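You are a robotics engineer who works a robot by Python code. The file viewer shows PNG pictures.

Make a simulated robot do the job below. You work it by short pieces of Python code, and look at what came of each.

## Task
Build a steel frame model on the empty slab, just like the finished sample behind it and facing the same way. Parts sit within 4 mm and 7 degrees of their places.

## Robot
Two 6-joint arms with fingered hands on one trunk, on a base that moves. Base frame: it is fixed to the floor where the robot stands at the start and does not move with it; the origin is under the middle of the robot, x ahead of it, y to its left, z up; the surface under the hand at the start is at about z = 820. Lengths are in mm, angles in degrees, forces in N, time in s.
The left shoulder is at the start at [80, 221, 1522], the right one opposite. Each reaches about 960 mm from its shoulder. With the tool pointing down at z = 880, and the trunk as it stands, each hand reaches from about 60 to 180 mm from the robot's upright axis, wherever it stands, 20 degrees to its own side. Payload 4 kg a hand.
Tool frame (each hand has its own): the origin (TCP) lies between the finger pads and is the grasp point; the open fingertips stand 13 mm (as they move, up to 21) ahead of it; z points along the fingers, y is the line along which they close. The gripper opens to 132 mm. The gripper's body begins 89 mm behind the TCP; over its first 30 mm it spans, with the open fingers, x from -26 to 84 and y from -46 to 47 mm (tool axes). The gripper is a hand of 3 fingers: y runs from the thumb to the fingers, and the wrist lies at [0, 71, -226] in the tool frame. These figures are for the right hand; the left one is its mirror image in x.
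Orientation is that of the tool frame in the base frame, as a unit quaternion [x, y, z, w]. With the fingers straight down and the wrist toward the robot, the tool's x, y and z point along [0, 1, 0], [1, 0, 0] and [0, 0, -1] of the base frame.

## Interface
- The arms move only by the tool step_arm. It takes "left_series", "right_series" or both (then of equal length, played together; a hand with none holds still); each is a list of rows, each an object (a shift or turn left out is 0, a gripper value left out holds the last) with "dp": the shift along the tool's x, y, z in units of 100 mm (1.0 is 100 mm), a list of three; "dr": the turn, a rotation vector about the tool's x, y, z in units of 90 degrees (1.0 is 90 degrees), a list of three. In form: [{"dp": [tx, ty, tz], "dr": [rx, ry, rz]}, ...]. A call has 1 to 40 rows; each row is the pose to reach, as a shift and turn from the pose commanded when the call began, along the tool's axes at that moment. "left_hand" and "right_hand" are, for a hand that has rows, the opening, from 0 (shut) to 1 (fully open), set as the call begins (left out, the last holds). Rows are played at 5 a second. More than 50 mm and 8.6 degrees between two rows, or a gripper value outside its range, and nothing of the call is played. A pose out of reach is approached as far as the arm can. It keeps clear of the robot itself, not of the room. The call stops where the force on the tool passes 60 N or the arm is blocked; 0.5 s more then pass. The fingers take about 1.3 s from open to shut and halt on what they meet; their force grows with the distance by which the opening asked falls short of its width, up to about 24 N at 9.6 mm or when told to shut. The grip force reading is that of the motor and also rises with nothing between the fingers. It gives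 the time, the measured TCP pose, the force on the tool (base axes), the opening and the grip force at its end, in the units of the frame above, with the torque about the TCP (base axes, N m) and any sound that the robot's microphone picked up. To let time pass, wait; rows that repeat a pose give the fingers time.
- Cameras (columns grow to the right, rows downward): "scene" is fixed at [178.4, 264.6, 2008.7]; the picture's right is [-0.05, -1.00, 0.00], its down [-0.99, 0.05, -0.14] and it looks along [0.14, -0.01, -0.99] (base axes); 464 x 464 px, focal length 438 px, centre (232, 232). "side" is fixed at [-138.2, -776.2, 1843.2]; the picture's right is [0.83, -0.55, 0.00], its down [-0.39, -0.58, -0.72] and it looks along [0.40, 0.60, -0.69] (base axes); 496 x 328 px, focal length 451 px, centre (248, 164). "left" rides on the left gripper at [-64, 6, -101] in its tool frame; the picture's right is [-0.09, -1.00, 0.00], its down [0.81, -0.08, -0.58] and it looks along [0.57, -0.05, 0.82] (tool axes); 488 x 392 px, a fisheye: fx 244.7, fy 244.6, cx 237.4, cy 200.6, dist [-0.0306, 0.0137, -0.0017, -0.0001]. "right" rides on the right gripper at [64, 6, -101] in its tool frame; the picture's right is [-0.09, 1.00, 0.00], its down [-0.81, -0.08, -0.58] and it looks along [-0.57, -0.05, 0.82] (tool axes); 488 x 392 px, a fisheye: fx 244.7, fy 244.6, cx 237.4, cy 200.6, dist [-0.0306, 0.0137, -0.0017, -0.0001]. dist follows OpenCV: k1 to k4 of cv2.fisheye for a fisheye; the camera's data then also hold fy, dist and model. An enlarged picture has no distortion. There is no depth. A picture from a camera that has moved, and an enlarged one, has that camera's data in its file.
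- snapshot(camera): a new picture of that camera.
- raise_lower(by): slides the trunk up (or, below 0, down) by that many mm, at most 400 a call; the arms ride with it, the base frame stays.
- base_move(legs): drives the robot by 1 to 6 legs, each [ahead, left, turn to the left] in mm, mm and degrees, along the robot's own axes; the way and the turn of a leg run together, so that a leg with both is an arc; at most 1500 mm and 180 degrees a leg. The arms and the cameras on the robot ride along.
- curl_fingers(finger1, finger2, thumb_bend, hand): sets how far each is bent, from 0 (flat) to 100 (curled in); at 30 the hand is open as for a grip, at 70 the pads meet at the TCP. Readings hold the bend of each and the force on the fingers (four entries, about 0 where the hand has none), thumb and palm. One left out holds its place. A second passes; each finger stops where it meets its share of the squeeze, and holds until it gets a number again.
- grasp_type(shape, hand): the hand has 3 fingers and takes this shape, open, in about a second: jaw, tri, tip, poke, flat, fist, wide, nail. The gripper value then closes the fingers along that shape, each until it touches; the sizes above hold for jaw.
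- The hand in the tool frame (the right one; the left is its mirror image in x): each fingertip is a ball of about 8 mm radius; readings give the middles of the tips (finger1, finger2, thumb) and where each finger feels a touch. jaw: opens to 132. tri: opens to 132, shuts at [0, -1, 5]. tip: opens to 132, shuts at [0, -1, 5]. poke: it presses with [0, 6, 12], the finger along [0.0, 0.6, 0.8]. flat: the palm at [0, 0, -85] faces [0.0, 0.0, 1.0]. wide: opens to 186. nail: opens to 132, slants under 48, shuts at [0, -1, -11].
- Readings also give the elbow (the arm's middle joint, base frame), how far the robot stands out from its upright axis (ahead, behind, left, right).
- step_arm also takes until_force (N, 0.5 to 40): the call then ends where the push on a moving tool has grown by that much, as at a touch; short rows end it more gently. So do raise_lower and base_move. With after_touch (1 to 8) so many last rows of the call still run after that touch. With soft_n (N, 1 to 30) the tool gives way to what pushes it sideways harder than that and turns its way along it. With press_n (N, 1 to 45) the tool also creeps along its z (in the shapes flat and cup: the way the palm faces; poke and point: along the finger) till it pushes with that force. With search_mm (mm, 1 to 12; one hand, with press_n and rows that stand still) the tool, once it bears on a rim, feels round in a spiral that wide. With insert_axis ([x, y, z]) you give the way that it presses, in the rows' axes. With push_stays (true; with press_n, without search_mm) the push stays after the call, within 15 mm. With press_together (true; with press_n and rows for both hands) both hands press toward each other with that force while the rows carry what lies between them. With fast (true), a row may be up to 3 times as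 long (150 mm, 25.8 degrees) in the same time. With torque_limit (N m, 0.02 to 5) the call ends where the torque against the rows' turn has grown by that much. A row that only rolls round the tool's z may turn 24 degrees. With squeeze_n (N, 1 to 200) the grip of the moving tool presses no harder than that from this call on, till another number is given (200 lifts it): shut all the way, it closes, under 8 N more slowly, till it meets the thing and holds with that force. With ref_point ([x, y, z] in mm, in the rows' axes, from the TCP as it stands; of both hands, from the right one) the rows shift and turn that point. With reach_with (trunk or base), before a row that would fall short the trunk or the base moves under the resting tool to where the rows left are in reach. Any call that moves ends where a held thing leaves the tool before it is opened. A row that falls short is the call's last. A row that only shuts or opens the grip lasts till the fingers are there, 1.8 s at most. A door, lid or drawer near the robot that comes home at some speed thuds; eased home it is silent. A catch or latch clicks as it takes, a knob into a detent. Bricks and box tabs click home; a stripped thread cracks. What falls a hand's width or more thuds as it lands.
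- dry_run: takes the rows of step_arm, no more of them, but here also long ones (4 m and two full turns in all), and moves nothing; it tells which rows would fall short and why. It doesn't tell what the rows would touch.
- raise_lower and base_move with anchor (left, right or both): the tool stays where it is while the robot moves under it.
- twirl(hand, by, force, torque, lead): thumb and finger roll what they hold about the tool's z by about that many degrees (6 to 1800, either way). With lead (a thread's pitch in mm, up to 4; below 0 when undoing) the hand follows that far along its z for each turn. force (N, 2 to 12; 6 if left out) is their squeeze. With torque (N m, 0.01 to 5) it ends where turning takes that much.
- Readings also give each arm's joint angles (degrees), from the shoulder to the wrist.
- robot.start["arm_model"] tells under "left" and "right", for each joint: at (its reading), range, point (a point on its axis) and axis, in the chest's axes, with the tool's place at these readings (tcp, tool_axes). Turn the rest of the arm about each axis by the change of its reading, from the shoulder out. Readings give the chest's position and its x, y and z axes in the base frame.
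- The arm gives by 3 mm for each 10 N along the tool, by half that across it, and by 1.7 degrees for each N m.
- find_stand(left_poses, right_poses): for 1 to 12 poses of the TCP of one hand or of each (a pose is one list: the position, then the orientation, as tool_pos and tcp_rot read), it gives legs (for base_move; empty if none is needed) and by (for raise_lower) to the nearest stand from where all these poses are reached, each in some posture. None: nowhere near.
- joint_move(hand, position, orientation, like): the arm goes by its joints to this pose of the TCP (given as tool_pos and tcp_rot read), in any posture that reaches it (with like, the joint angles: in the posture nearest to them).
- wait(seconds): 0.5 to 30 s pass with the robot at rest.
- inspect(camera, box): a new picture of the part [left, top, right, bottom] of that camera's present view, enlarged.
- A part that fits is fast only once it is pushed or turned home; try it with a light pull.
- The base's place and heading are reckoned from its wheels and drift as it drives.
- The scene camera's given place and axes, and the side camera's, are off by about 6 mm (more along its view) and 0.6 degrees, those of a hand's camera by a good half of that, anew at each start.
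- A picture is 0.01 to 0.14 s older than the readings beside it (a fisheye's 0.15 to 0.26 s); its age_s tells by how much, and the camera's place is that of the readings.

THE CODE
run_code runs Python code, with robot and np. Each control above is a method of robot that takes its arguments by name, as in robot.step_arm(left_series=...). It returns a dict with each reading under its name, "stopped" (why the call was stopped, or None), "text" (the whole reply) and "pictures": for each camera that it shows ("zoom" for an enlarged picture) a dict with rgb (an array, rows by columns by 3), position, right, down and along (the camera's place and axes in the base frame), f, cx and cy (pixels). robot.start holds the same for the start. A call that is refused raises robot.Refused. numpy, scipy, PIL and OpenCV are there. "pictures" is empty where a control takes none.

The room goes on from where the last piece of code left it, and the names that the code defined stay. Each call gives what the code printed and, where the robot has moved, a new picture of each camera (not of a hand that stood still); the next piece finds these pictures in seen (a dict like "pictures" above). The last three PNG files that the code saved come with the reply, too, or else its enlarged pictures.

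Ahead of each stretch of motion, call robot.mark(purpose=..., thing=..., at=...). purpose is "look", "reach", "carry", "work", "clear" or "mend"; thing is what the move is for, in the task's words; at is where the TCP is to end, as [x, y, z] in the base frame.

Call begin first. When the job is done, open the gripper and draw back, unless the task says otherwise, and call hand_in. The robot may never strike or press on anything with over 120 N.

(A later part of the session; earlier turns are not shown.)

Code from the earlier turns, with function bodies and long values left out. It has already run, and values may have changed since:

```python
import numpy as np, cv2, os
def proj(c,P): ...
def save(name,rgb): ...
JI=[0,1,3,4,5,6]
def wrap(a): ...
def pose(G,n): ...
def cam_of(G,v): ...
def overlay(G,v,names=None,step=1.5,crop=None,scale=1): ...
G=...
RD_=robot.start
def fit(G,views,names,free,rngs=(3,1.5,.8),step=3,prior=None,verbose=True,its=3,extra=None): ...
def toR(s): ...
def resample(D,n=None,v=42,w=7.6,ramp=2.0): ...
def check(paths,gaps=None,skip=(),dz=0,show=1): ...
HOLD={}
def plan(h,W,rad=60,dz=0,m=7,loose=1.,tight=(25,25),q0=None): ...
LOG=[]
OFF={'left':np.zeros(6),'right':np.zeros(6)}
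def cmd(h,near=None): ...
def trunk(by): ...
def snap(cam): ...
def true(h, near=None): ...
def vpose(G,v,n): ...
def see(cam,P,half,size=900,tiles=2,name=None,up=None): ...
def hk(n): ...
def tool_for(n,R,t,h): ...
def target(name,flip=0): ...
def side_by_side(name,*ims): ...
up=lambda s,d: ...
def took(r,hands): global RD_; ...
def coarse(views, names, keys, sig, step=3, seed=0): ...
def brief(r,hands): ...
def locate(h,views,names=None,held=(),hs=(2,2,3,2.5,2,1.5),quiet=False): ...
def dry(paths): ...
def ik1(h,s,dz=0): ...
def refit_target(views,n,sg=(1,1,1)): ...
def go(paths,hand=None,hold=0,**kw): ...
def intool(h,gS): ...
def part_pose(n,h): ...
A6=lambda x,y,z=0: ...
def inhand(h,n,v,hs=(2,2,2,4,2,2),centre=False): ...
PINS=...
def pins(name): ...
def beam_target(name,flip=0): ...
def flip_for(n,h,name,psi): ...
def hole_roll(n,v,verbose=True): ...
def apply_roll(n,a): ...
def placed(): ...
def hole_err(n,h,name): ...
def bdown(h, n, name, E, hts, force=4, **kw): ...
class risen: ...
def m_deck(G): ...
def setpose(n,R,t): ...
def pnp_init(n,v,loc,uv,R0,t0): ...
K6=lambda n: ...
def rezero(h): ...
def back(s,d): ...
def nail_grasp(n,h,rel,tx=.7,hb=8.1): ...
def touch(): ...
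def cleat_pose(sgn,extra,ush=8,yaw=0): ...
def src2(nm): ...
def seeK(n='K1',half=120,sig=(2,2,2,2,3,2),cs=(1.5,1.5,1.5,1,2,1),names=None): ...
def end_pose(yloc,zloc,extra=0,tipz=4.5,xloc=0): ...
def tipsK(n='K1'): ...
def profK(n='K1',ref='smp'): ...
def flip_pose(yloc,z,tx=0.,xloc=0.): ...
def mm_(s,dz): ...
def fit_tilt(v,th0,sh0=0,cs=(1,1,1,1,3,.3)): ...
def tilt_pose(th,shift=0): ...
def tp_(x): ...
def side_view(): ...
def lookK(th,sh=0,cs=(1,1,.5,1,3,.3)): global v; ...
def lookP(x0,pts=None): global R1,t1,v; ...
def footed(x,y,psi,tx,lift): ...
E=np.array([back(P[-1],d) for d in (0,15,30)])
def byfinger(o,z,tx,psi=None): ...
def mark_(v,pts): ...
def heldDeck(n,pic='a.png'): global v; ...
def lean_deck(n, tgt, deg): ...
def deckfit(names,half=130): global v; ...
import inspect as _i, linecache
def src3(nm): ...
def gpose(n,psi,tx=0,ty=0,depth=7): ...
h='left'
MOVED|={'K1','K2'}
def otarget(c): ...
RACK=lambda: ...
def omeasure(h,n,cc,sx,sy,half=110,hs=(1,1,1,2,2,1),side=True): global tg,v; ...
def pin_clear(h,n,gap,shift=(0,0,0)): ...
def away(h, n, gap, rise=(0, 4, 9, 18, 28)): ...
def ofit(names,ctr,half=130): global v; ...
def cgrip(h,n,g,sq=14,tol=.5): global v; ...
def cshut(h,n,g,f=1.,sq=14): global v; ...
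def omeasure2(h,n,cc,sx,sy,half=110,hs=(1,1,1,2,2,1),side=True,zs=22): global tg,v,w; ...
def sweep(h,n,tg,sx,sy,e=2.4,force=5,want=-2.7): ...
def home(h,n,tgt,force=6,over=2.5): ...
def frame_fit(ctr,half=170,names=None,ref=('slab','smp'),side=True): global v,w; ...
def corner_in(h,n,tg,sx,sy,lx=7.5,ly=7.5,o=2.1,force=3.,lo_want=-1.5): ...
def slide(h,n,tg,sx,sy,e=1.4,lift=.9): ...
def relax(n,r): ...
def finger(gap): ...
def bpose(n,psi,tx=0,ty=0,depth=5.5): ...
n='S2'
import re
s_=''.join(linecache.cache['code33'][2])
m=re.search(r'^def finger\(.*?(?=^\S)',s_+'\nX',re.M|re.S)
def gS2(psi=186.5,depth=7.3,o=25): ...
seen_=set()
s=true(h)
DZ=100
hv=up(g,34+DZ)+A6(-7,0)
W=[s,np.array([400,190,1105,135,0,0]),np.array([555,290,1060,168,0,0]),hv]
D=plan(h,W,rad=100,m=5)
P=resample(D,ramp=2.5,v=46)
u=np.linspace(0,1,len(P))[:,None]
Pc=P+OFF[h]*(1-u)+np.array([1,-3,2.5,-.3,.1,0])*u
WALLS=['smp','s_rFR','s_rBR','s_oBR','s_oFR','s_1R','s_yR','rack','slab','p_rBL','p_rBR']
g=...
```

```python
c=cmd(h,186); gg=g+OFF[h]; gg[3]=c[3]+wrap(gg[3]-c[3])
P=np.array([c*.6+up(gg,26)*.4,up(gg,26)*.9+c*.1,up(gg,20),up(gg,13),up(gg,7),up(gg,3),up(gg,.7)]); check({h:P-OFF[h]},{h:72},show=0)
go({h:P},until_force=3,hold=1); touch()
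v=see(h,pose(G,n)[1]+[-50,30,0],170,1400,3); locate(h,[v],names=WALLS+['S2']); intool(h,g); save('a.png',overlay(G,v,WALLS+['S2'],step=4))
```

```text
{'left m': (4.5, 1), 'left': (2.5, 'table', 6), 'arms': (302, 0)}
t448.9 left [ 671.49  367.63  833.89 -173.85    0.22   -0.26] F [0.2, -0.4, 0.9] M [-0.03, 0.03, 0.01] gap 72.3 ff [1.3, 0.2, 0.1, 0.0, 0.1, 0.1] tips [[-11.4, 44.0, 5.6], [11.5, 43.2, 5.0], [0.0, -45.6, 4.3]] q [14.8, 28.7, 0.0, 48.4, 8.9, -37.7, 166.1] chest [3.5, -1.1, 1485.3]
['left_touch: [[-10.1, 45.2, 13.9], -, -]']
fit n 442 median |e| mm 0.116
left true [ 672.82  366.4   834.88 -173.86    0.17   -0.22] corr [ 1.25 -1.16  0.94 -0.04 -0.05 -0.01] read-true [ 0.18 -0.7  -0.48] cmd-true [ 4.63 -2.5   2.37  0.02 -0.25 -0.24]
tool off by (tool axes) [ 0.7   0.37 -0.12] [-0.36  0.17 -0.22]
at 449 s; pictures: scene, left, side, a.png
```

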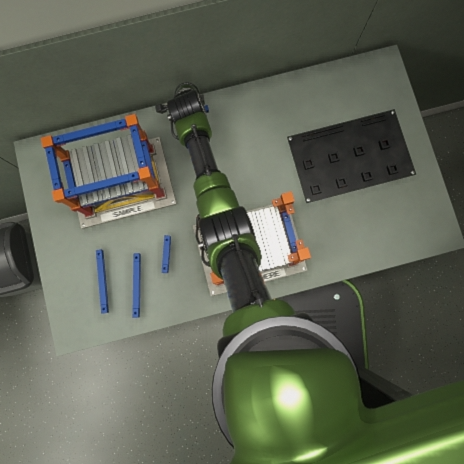

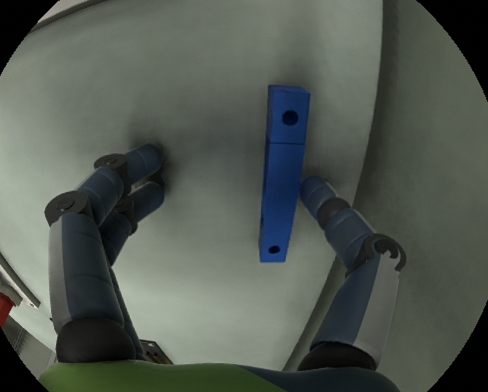

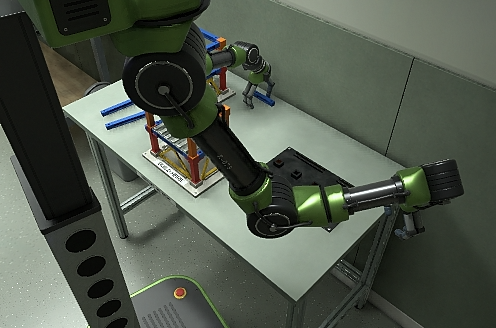

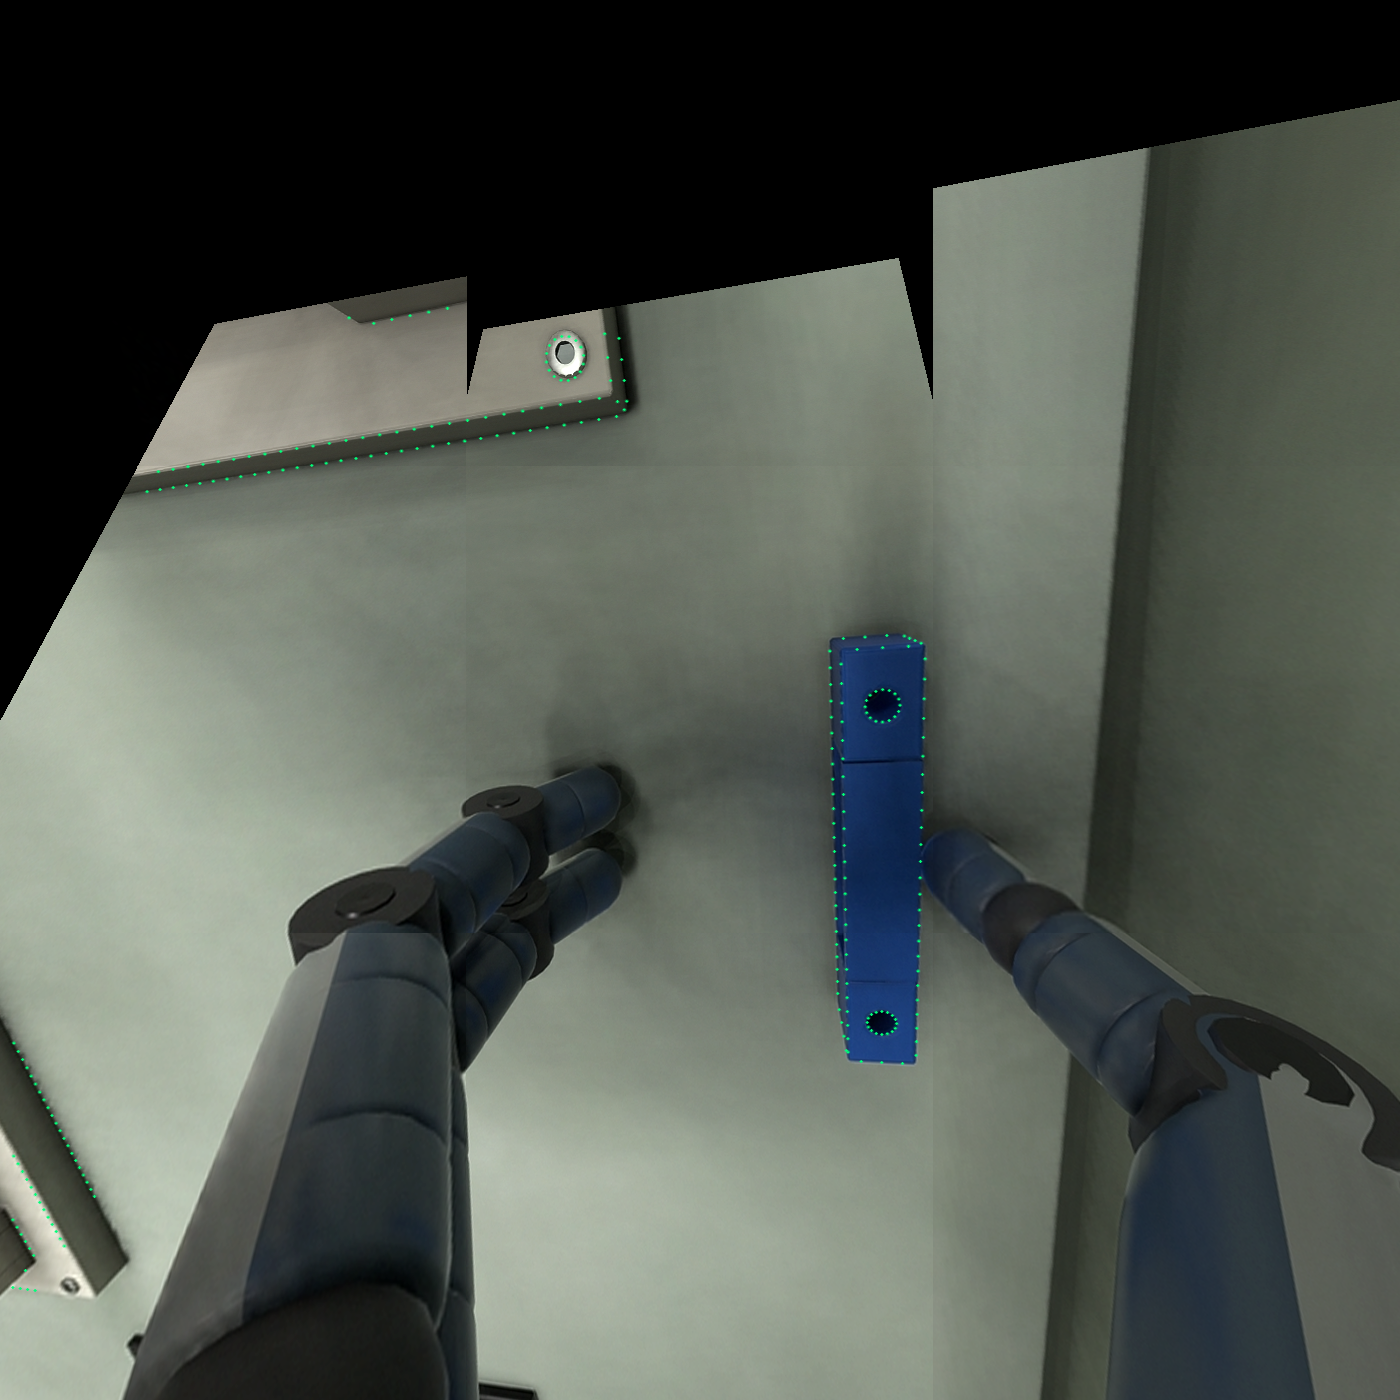

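```python
go({h:np.array([up(cmd(h),2.4)])},hand={h:0},hold=4,squeeze_n=14); touch(); MOVED.add(n)
v=see(h,true(h)[:3]+[0,0,-10],150,1400,3); locate(h,[v],names=WALLS)
# the beam has been drawn to the middle of the hand: start the fit from there
s=true(h); G['S2.x'],G['S2.y']=s[:2]; G['S2.a']=(s[3]-90)%360; inhand(h,n,v,centre=True)
save('a.png',overlay(G,v,WALLS+['S2'],step=4))
```

```text
t450.5 left [ 671.82  366.72  836.63 -173.91    0.28   -0.22] F [-0.1, 0.3, -0.3] M [-0.01, 0.0, 0.0] gap 30.6 ff [0.1, 0.1, 0.0, 0.0, 0.2, 0.1] tips [[-11.3, 24.5, 5.4], [11.8, 24.6, 4.8], [0.0, -24.0, 4.8]] q [14.8, 28.5, 0.0, 49.1, 8.8, -38.2, 166.2] chest [3.7, -1.0, 1485.3]
[]
fit n 87 median |e| mm 0.143
left true [ 671.05  366.23  835.74 -173.98    0.3    -0.22] corr [-0.66 -0.5  -0.88  0.01  0.02 -0.06] read-true [ 2.05 -0.03  2.16] cmd-true [ 6.4  -2.33  3.91  0.14 -0.38 -0.23]
in hand [ 0.06 -0.08 15.67]
fit n 197 median |e| mm 0.041
S2 held [-1.42 -0.18 16.   -0.   -0.64 -0.  ] sd [0.11 0.43 0.22 1.44 0.22 0.05]
at 451 s; pictures: scene, left, side, a.png
```

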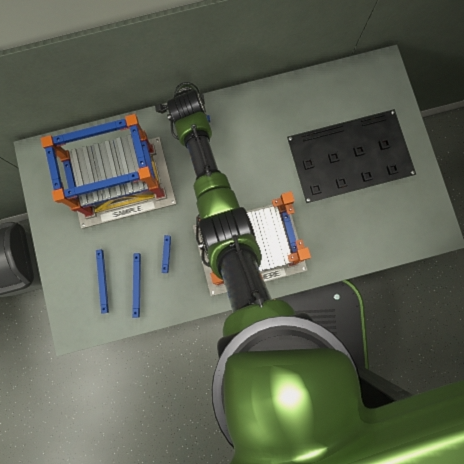

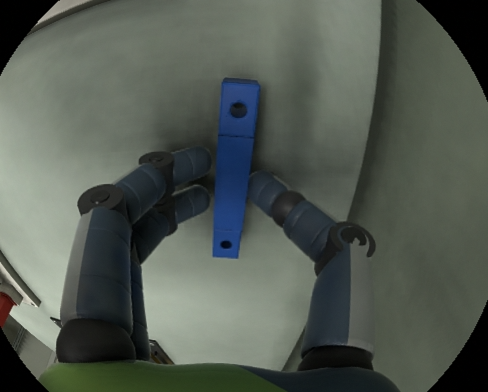

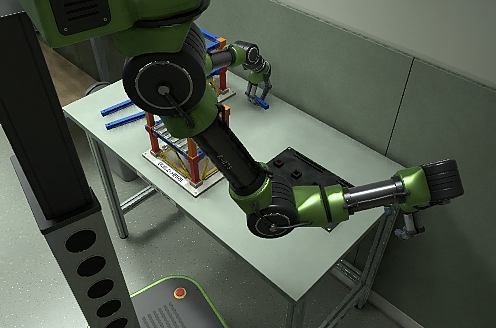

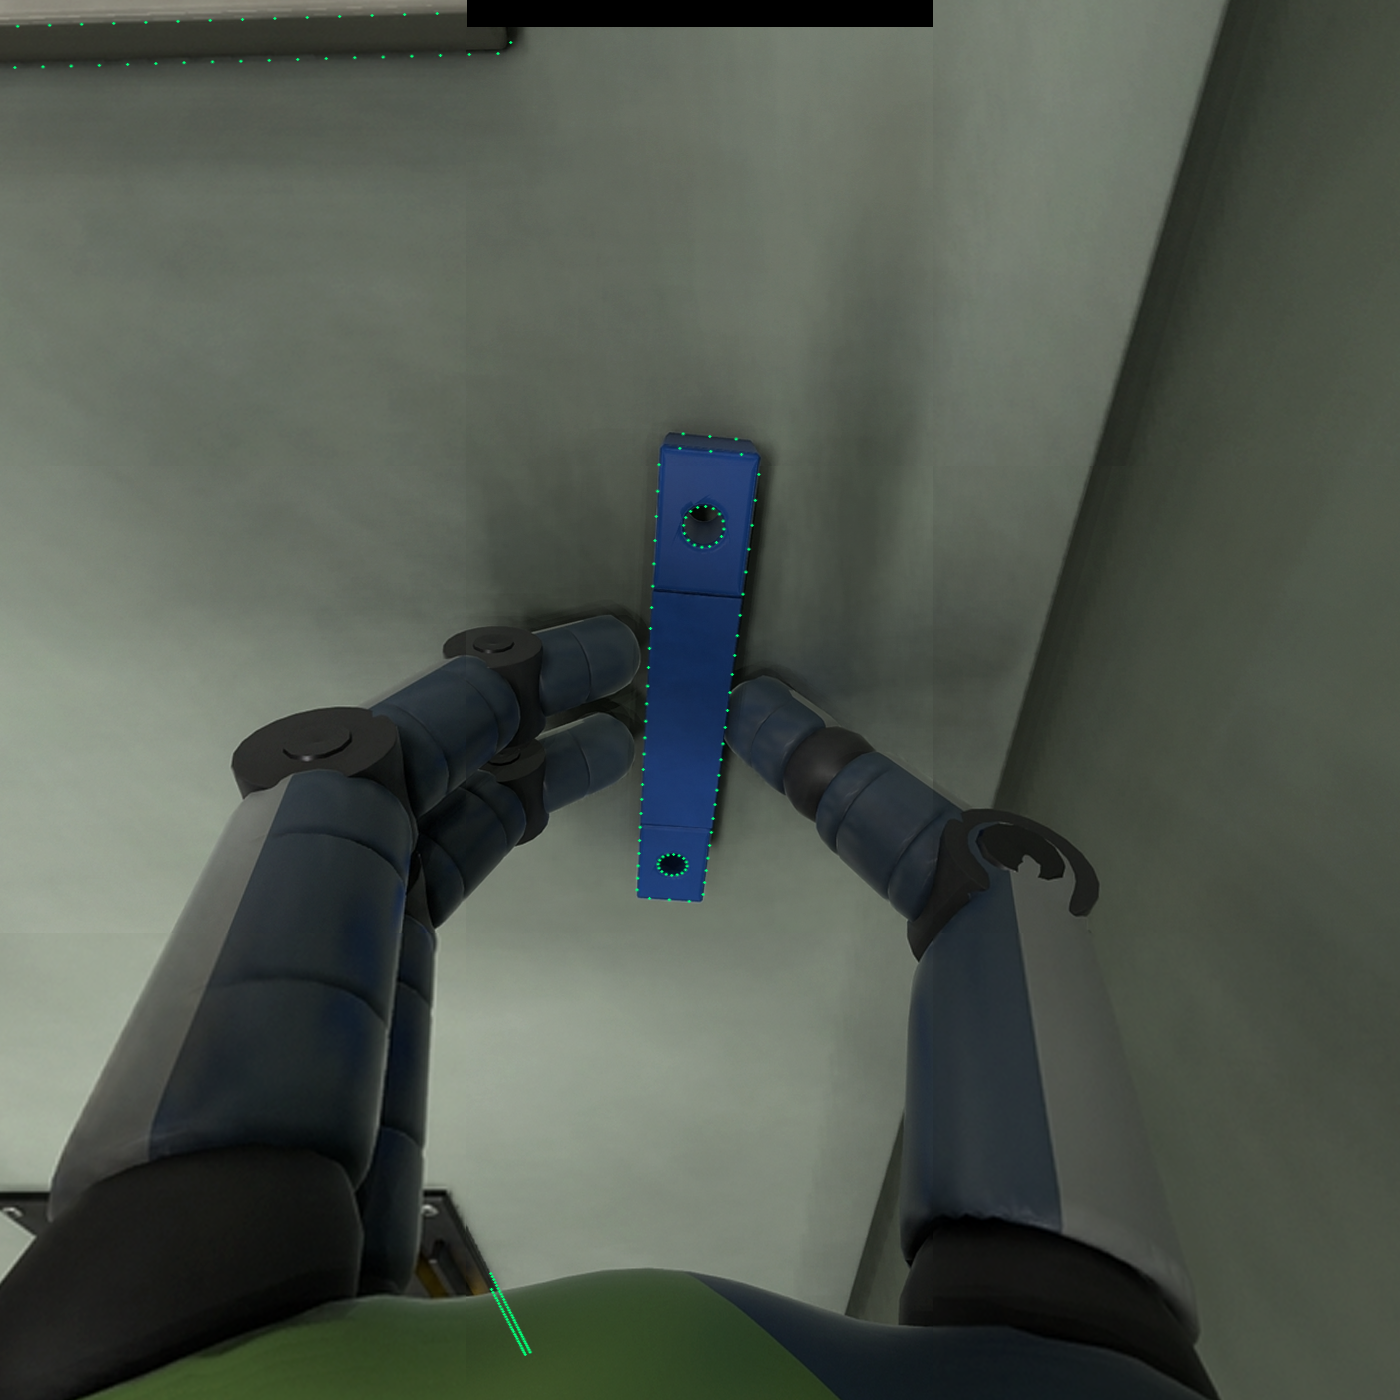

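```python
r=robot.snapshot(camera='left'); print(r['text'][:1200])
v=see(h,true(h)[:3]+[0,0,-10],90,1100,3); save('a.png',overlay(G,v,['S2'],step=4))
```

```text
taken
at 451 s; pictures: a.png
```

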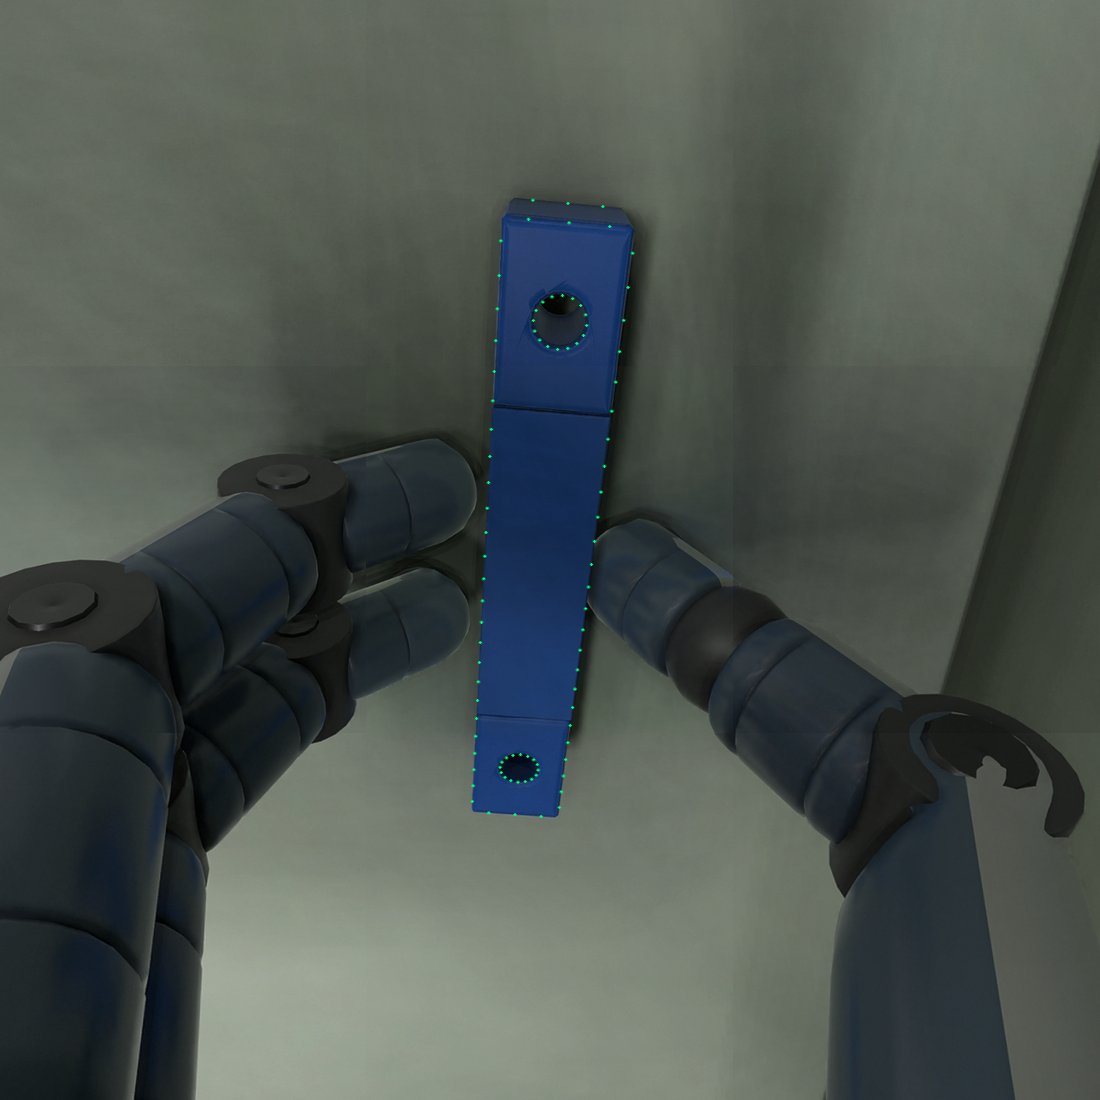

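```python
r=robot.wait(seconds=.8); took(r,(h,)); brief(r,(h,)); touch()
v=see(h,true(h)[:3]+[0,0,-10],90,1100,3); ks=hk(n); v['held']=dict(HOLD); coarse([v],[n],ks,(1,1,2,3,1,1),step=2); sd=fit(G,[v],[n],ks,rngs=(1,.6,.5),step=1.5); print(np.array([G[k] for k in ks])); save('a.png',overlay(G,v,['S2'],step=4))
```

```text
t451.9 left [ 671.71  366.82  836.43 -173.92    0.28   -0.21] F [-0.1, -0.8, -0.3] M [-0.01, 0.02, 0.0] gap 10.3 ff [6.9, 7.2, 0.0, 0.1, 13.9, 0.1] tips [[-12.2, 12.2, 4.1], [12.4, 11.9, 3.8], [0.1, -9.4, 2.2]] q [14.8, 28.5, 0.0, 49.1, 8.8, -38.2, 166.2] chest [3.7, -1.0, 1485.3]
['left_touch: [[-11.2, 10.0, 2.9], [11.2, 10.3, 2.7], [-0.2, -5.8, 2.2]]']
fit n 238 median |e| mm 0.084
[-1.36  0.74 12.08  5.27 -0.09  0.71]
at 452 s; pictures: scene, side, a.png
```

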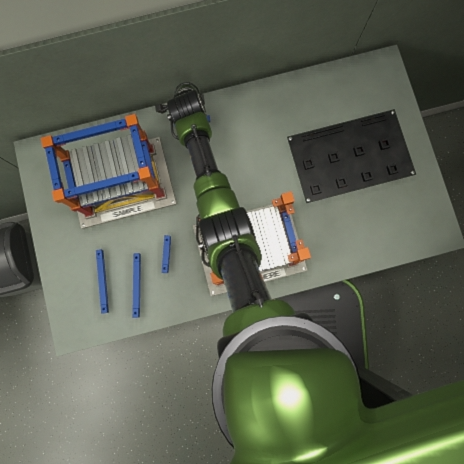

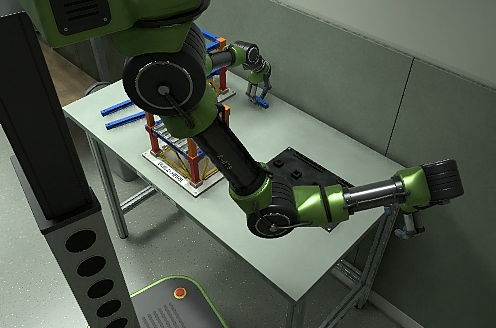

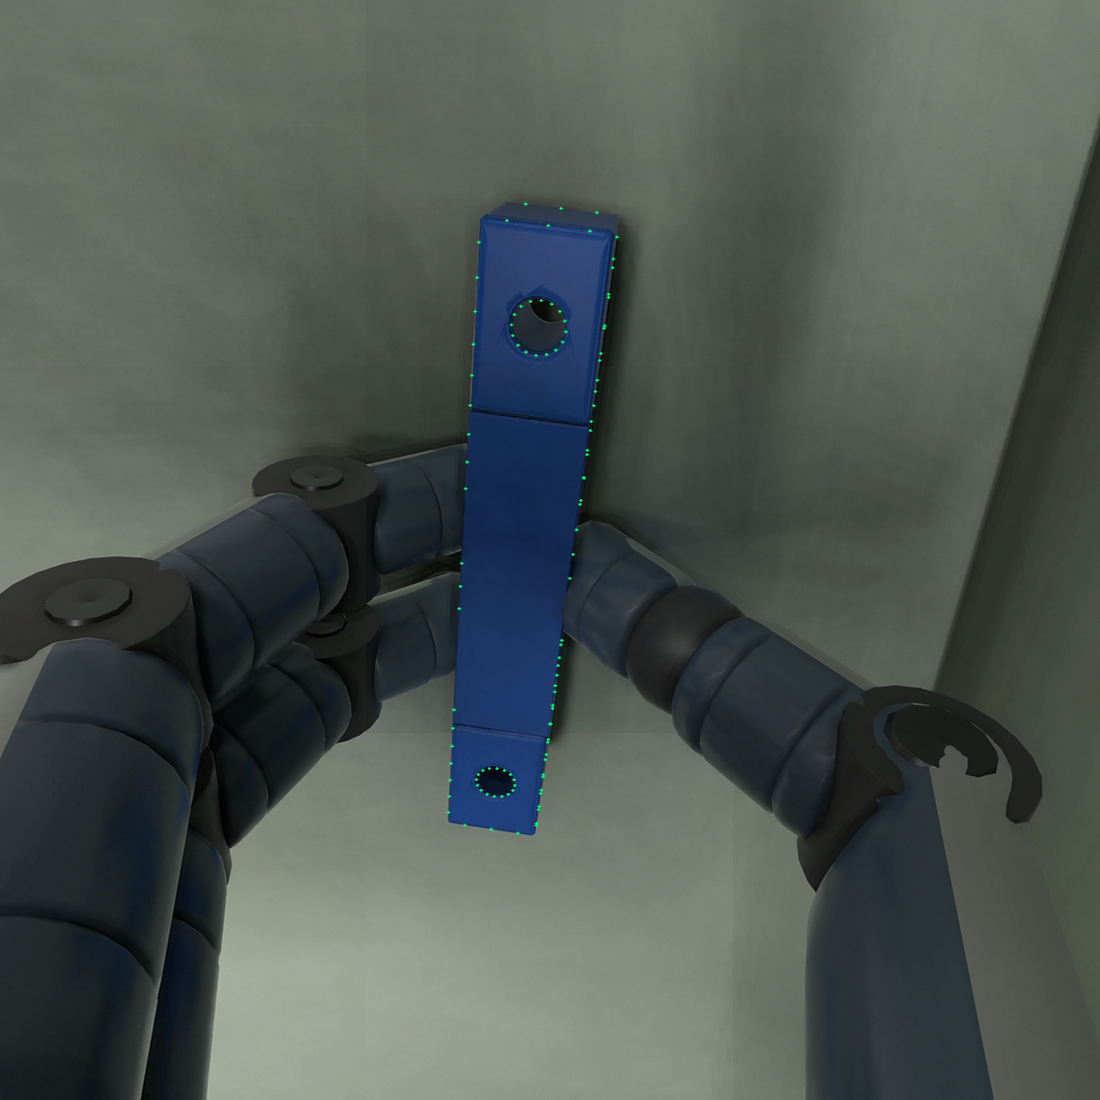

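```python
fl=flip_for(n,h,'2R',102); tgB=beam_target('2R',fl); sT=tool_for(n,*tgB,h); sT[3]=102+wrap(sT[3]-102)
robot.mark(purpose='carry',thing='top right beam',at=[float(x) for x in sT[:3]])
trunk(1586-RD_['chest position'][2]); touch()
v=see(h,true(h)[:3]+[-50,30,-110],200,1400,3); locate(h,[v],names=WALLS)
def bheld(h,n):
    global v
    v=see(h,true(h)[:3]+[0,0,-8],110 if n[0]=='L' else 80,1100,3); ks=hk(n); pr={k:(G[k],s_) for k,s_ in zip(ks,(1,1,.5,.05,.5,1))}
    coarse([v],[n],ks,(1,1,.5,.1,.5,.5),step=2); G[ks[3]]=pr[ks[3]][0]; fit(G,[v],[n],ks,rngs=(1,.6,.5),step=1.5,prior=pr,verbose=False)
    R,t=part_pose(n,h); d=G['dL'] if n[0]=='L' else G['dS']; eye=np.array(snap(h)['position']); x0=d*np.sign((R.T@(eye-t))[0]); w_=see(h,t+R@[x0,0,12],16,600,1); apply_roll(n,hole_roll(n,w_))
    print('held',np.array([G[k] for k in ks])); im=overlay(G,w_,[n],step=2); R,t=vpose(G,w_,n)
    for an in np.radians(np.arange(0,360,15)):
        u_=proj(cam_of(G,w_),t+R@[x0+G['mr']*np.cos(an),G['mr']*np.sin(an),0])[0]; cv2.circle(im,tuple(np.round(u_).astype(int)),1,(255,0,0),-1)
    side_by_side('a.png',cv2.resize(overlay(G,v,[n],step=4),(600,600),interpolation=cv2.INTER_AREA),im)
bheld(h,n)
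sT=tool_for(n,*tgB,h); sT[3]=102+wrap(sT[3]-102); hv=up(sT,28); s=true(h,180); print(sT,ik1(h,sT),ik1(h,hv))
W=[s,np.array([590,315,1030,170,2,0]),np.array([440,200,1105,135,3,0]),np.array([345,135,1102,108,5,0]),hv]
D=plan(h,W,rad=[90,80,22],m=5); P=resample(D,ramp=2.5,v=44); check({h:P},{h:10},show=1)
```

```text
t453.6 left [ 674.    365.84  935.9  -173.82    0.29   -0.16] F [0.2, 0.3, -0.6] M [0.01, -0.01, -0.01] gap 10.2 ff [6.8, 7.0, 0.1, 0.0, 13.8, 0.0] tips [[-12.2, 12.2, 4.1], [12.4, 11.9, 3.8], [0.3, -9.8, 3.4]] q [14.8, 28.5, 0.0, 49.0, 8.8, -38.2, 166.3] chest [3.2, -0.0, 1585.5]
t453.6 right [ 542.28 -403.06 1075.49 -102.97   -0.34   -0.14] F [0.3, 0.5, 0.4] M [0.01, -0.02, -0.02] gap 42.3 ff [0.0, 0.1, 0.1, 0.1, 0.0, 0.1] tips [[12.0, 29.8, -11.0], [-11.5, 28.7, -11.2], [0.0, -30.8, -11.5]] q [29.6, 20.9, 0.0, 84.3, 42.1, -112.2, 87.5] chest [3.2, -0.0, 1585.5]
trunk moved 100.20000000000005
['left_touch: [[-11.4, 10.6, 2.3], [12.2, 9.7, 2.5], [0.1, -5.3, 2.6]]']
fit n 1325 median |e| mm 0.129
left true [ 673.03  365.99  935.3  -173.89    0.29   -0.25] corr [-0.91  0.   -0.49  0.09  0.   -0.06] read-true [-0.03  0.71  1.3 ] cmd-true [ 4.43 -2.1   5.05  0.05 -0.37 -0.2 ]
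S2 roll more by 0.25 dx -0.2 score 11.3 median 4.0 n 17
held [-1.29  0.84 12.56  5.    0.18  0.49]
[ 324.2   121.49 1047.69  102.58    5.29   -0.43] (array([-12.51, -21.48,   0.  , 127.34,  30.92, -89.3 , 119.15]), np.float64(19.65502505281836)) (array([-12.51, -20.47,   0.  , 131.4 ,  30.99, -93.65, 121.76]), np.float64(15.59566623789459))
 0 | l [668 363 941 185   0   0] q[ 15  28  51   9 -40 166] m  6   25 wall held   78 wall | arms 302
 1 | l [652 353 959 182   1   0] q[ 14  23  61  11 -46 163] m  9   42 wall held   83 s_oBR | arms 302
 2 | l [628 338 986 177   1   0] q[ 14  18  74  13 -55 159] m 13   66 s_oBR held   92 s_oBR | arms 302
 3 | l [ 600  319 1012  172    2    0] q[ 13  14  84  15 -63 156] m 16   92 s_oBR held  104 s_oBR | arms 302
 4 | l [ 571  299 1035  165    2    0] q[ 12   9  94  17 -69 152] m 20  107 p_oFL held  122 s_oBR | arms 302
 5 | l [ 541  277 1054  158    2    0] q[ 11   5 102  20 -75 148] m 24  110 p_oFL held  139 p_oBR | arms 302
 6 | l [ 510  253 1070  151    3    0] q[  9   2 109  22 -81 144] m 28  118 p_oFL held  100 p_oBR | arms 302
 7 | l [ 479  230 1085  144    3    0] q[  7  -2 116  25 -86 141] m 26   93 p_oBR held   64 p_oBR | arms 302
 8 | l [ 449  208 1095  137    3    0] q[  5  -5 121  27 -90 138] m 23   66 p_oBR held   38 p_oBR | arms 302
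 9 | l [ 421  188 1102  129    3    0] q[  2  -8 125  28 -93 135] m 20   49 p_oBR held   34 p_oBR | arms 302
10 | l [ 395  169 1104  122    4    0] q[ -1 -11 129  30 -95 132] m 17   36 p_oBR held   36 p_oBR | arms 302
11 | l [ 369  152 1103  115    4    0] q[ -5 -14 131  31 -97 129] m 16   34 p_oBR held   35 p_oBR | arms 302
12 | l [ 345  135 1098  108    5    0] q[ -9 -17 133  31 -97 126] m 14   37 p_oBR held   29 p_oBR | arms 302
13 | l [ 329  125 1082  104    5    0] q[-12 -20 132  31 -95 123] m 15   31 p_oBR held   14 p_oBR | arms 302
14 | l [ 324  121 1076  103    5    0] q[-13 -20 131  31 -94 122] m 16   27 p_oFR held    8 p_oBR | arms 302
{'left m': (6.4, 0), 'left': (24.8, 'wall', 0), 'arms': (302, 0)}
at 454 s; pictures: scene, right, left, side, a.png
```

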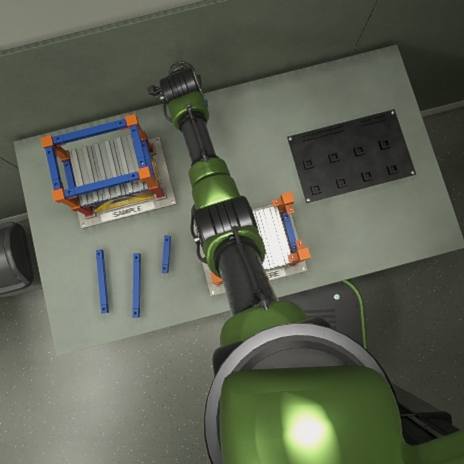

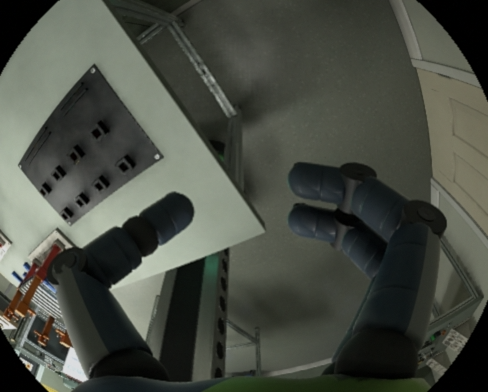

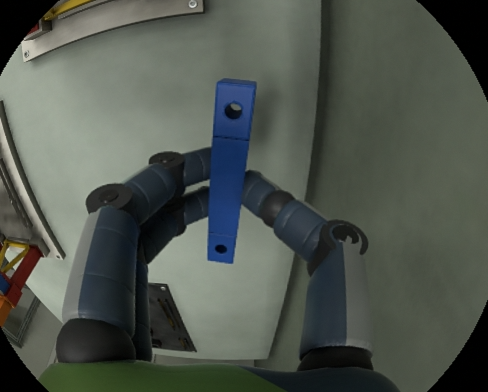

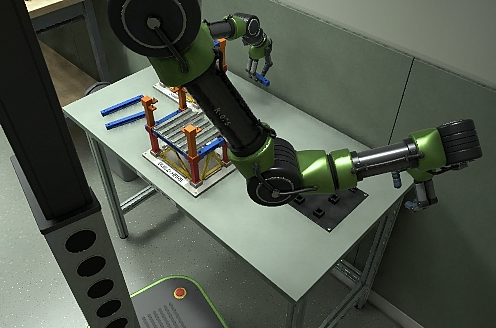

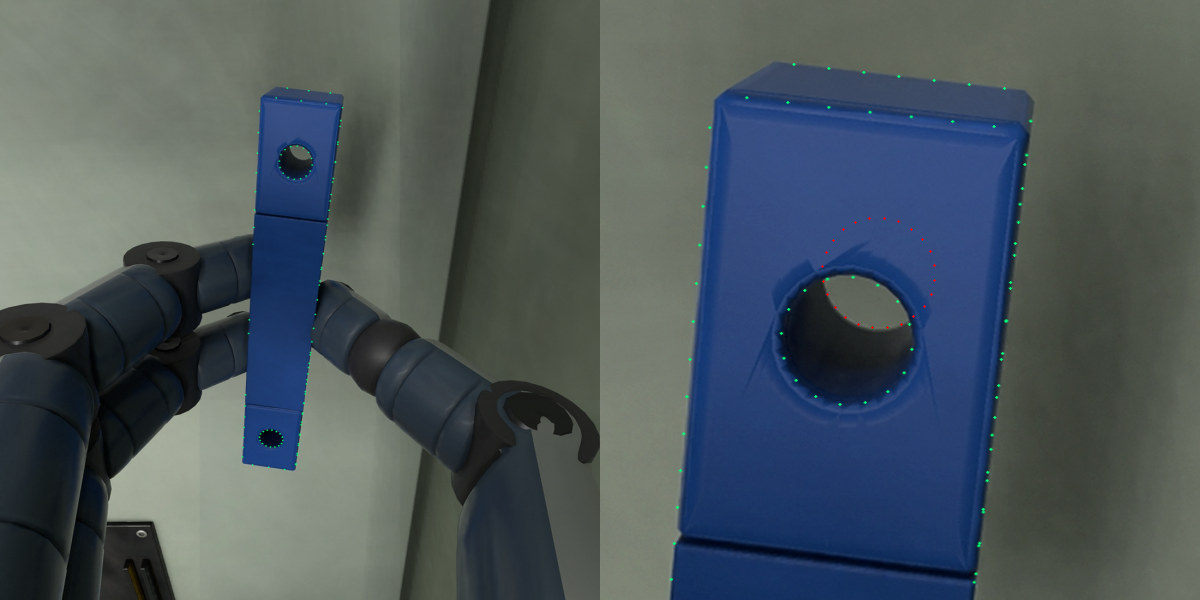

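```python
def tmeasure(h,n,name,half=110,roll=False,pic=True):
    global v,E
    t=target(name)[1]; v=see(h,t+[0,0,-15],half,1400,3); cols=['p_o'+c_ for c_,_ in PINS[name[1]]]
    locate(h,[v],names=['slab']+[p for p in placed() if p[2] in 'ro1k2'])
    for c_ in cols:
        ks=[c_+'.x',c_+'.y',c_+'.a']; b=np.array([G[k] for k in ks]); pin=pins(name)[cols.index(c_)]
        w_=see(h,pin*.6+(pose(G,c_)[1]+[0,0,95])*.4,32,700,1)
        try:
            fit(G,[w_],[c_],ks,rngs=(1.2,.7,.5),step=1,prior={k:(G[k],s_) for k,s_ in zip(ks,(.7,.7,.7))},verbose=False); print(c_,'moved in my model by',np.array([G[k] for k in ks])-b)
        except Exception as ex: print(c_,'not seen')
    ks=hk(n); pr={k:(G[k],s_) for k,s_ in zip(ks,(1,1,.3,.02,.3,1))}
    coarse([v],[n],ks,(1,1,.3,.1,.3,.5),step=2); G[ks[3]]=pr[ks[3]][0]; fit(G,[v],[n],ks,rngs=(1,.6,.5),step=1.5,prior=pr,verbose=False)
    if roll:
        R,t=part_pose(n,h); d=G['dL'] if n[0]=='L' else G['dS']; eye=np.array(snap(h)['position']); x0=d*np.sign((R.T@(eye-t))[0]); apply_roll(n,hole_roll(n,see(h,t+R@[x0,0,12],16,600,1)))
    print('held',np.array([G[k] for k in ks])); E=hole_err(n,h,name)
    if pic: save('a.png',overlay(G,v,['slab',n]+placed(),step=4))
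    return E
u=np.linspace(0,1,len(P))[:,None]; Pc=P+OFF[h]*(1-u)+np.array([2,-3,2.6,-.25,.1,-.2])*u
if dry({h:Pc}):
    go({h:Pc},hold=2); touch(); E=tmeasure(h,n,'2R')
```

```text
['every row is in reach']
t457.2 left [ 323.93  120.99 1077.94  102.39    5.58   -0.51] F [-1.0, -0.5, -1.2] M [-0.02, -0.03, -0.02] gap 10.1 ff [8.5, 7.6, 0.1, 0.1, 15.4, 0.1] tips [[-12.9, 11.9, 4.4], [12.4, 11.9, 3.8], [0.3, -9.8, 3.4]] q [-13.0, -20.9, 0.0, 131.9, 30.8, -93.5, 121.9] chest [2.4, -0.7, 1585.2]
['left_touch: [[-11.4, 9.1, 3.4], [12.0, 10.2, 4.1], [-0.2, -7.3, 2.0]]']
fit n 1711 median |e| mm 0.152
left true [ 324.27  119.65 1078.43  102.48    5.6    -0.36] corr [ 0.59 -1.2   0.33 -0.01  0.15  0.11] read-true [-1.47  0.55 -0.63] cmd-true [ 1.93 -1.17 -0.13 -0.15 -0.21 -0.27]
p_oFR moved in my model by [ 0.05 -0.17  0.5 ]
p_oBR moved in my model by [-0.05  0.01 -0.04]
held [-1.29  0.43 12.65  5.   -0.22  0.87]
hole bottoms vs pins (slab axes, height over the seat) [-0.93 -2.52 30.82] [ 0.33 -1.86 30.39] lean [-0.31 -0.31]
at 457 s; pictures: scene, left, side, a.png
```

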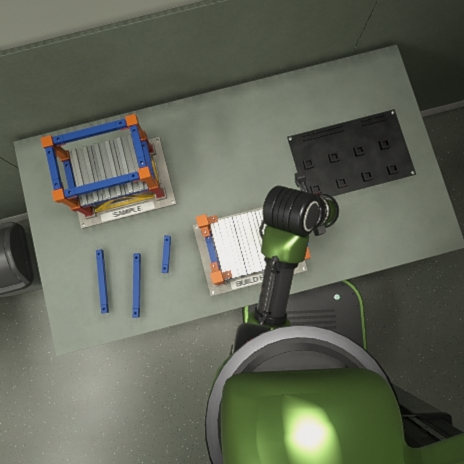

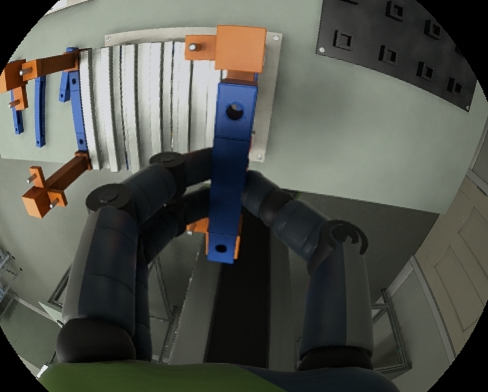

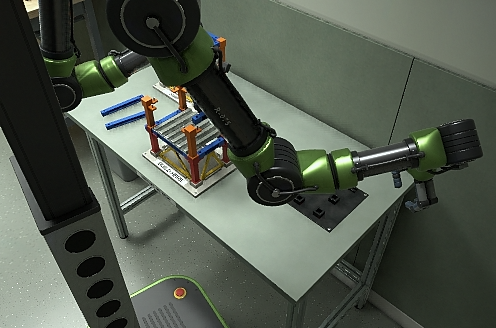

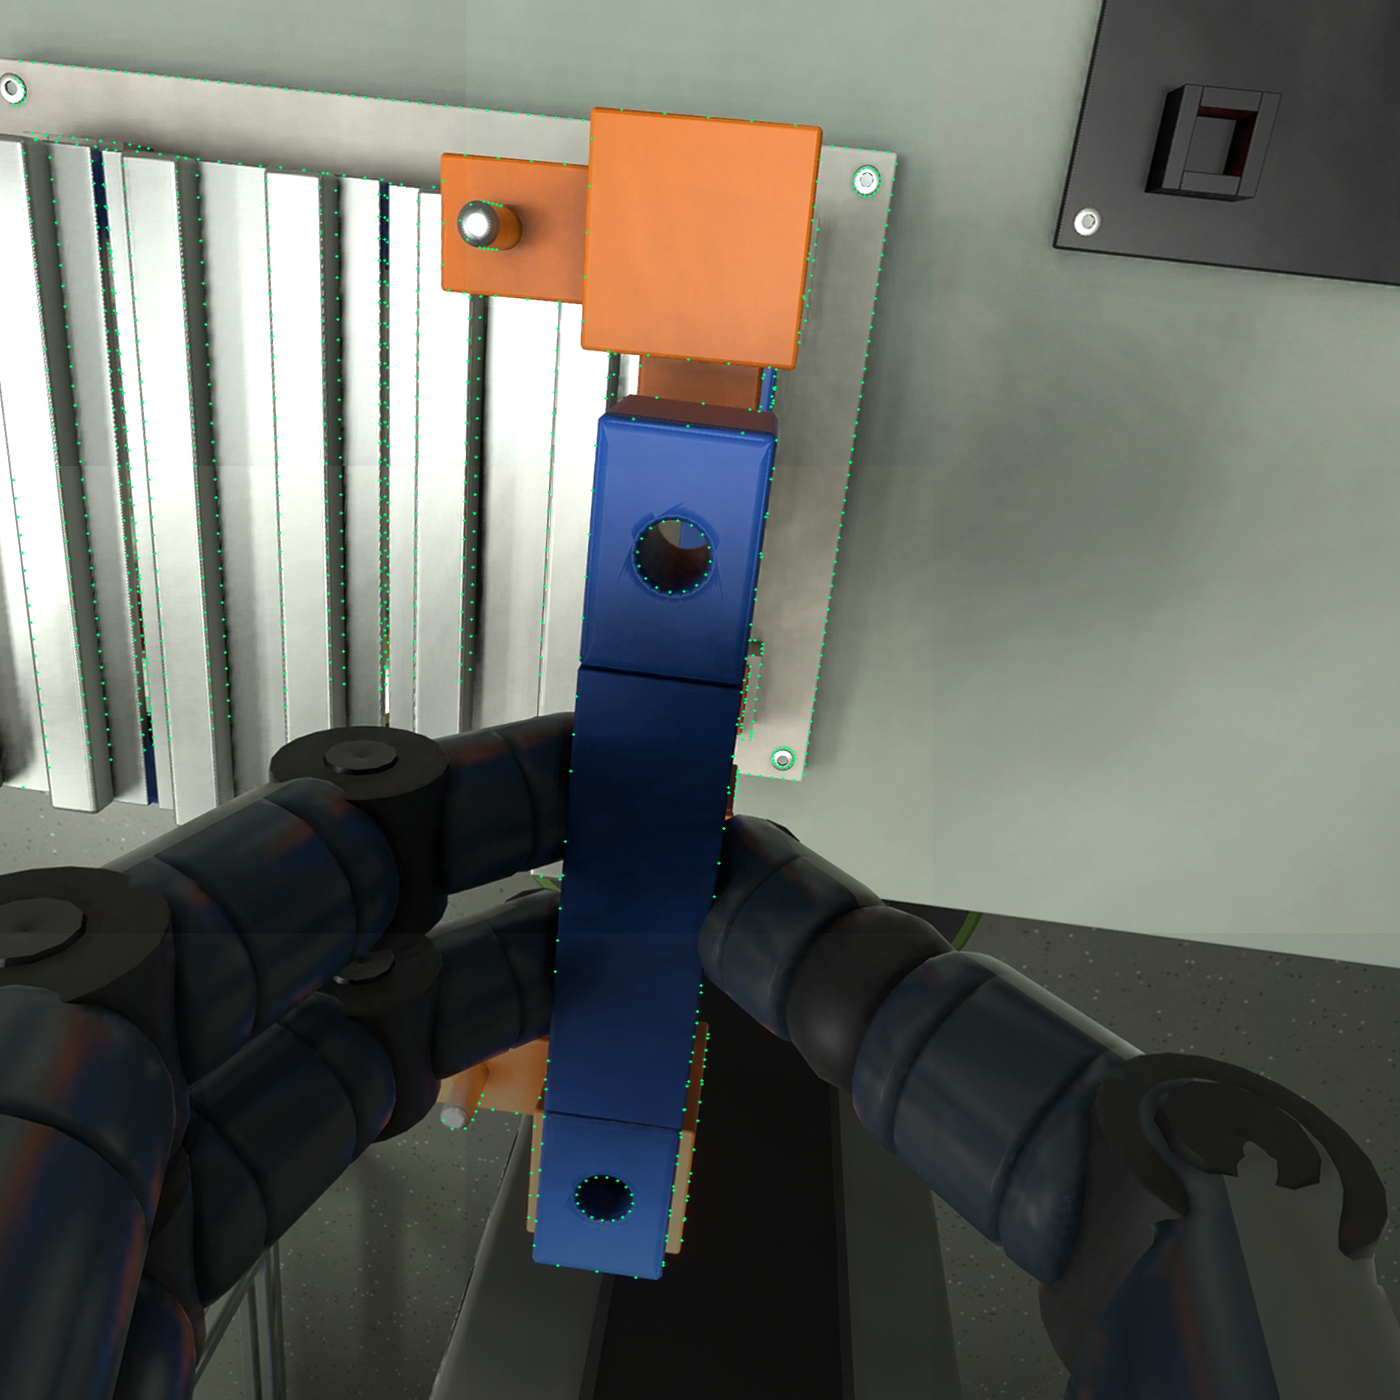

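```python
bdown(h,n,'2R',E,[27,22,18,15.5],force=3); touch(); E=tmeasure(h,n,'2R')
```

```text
shift [-0.17  2.2 ] yaw 0.50
t458.4 left [ 323.98  121.97 1061.43  102.85    5.49   -0.41] F [-0.2, -0.5, -1.1] M [-0.01, 0.01, 0.02] gap 9.7 ff [7.9, 8.2, 0.0, 0.1, 15.8, 0.0] tips [[-12.9, 11.9, 4.4], [12.4, 11.9, 3.8], [0.3, -9.8, 3.4]] q [-12.4, -21.7, 0.0, 129.7, 30.7, -91.1, 120.3] chest [2.4, -0.7, 1585.2]
['left_touch: [[-11.0, 9.8, 3.5], [11.7, 9.1, 4.1], [0.4, -6.6, 2.6]]']
fit n 1827 median |e| mm 0.176
left true [ 322.97  121.77 1062.58  102.77    5.56   -0.25] corr [-0.69 -0.32  0.96  0.03  0.17 -0.07] read-true [-1.27 -0.07 -1.18] cmd-true [ 3.05 -1.08  0.61  0.06 -0.17 -0.38]
p_oFR moved in my model by [ 0.04  0.11 -0.5 ]
p_oBR moved in my model by [-0.1   0.18 -0.1 ]
held [-1.33  0.21 12.54  5.   -0.43  0.65]
hole bottoms vs pins (slab axes, height over the seat) [-1.68 -0.29 15.13] [-0.55  0.04 14.56] lean [-0.42 -0.26]
at 458 s; pictures: scene, left, side, a.png
```

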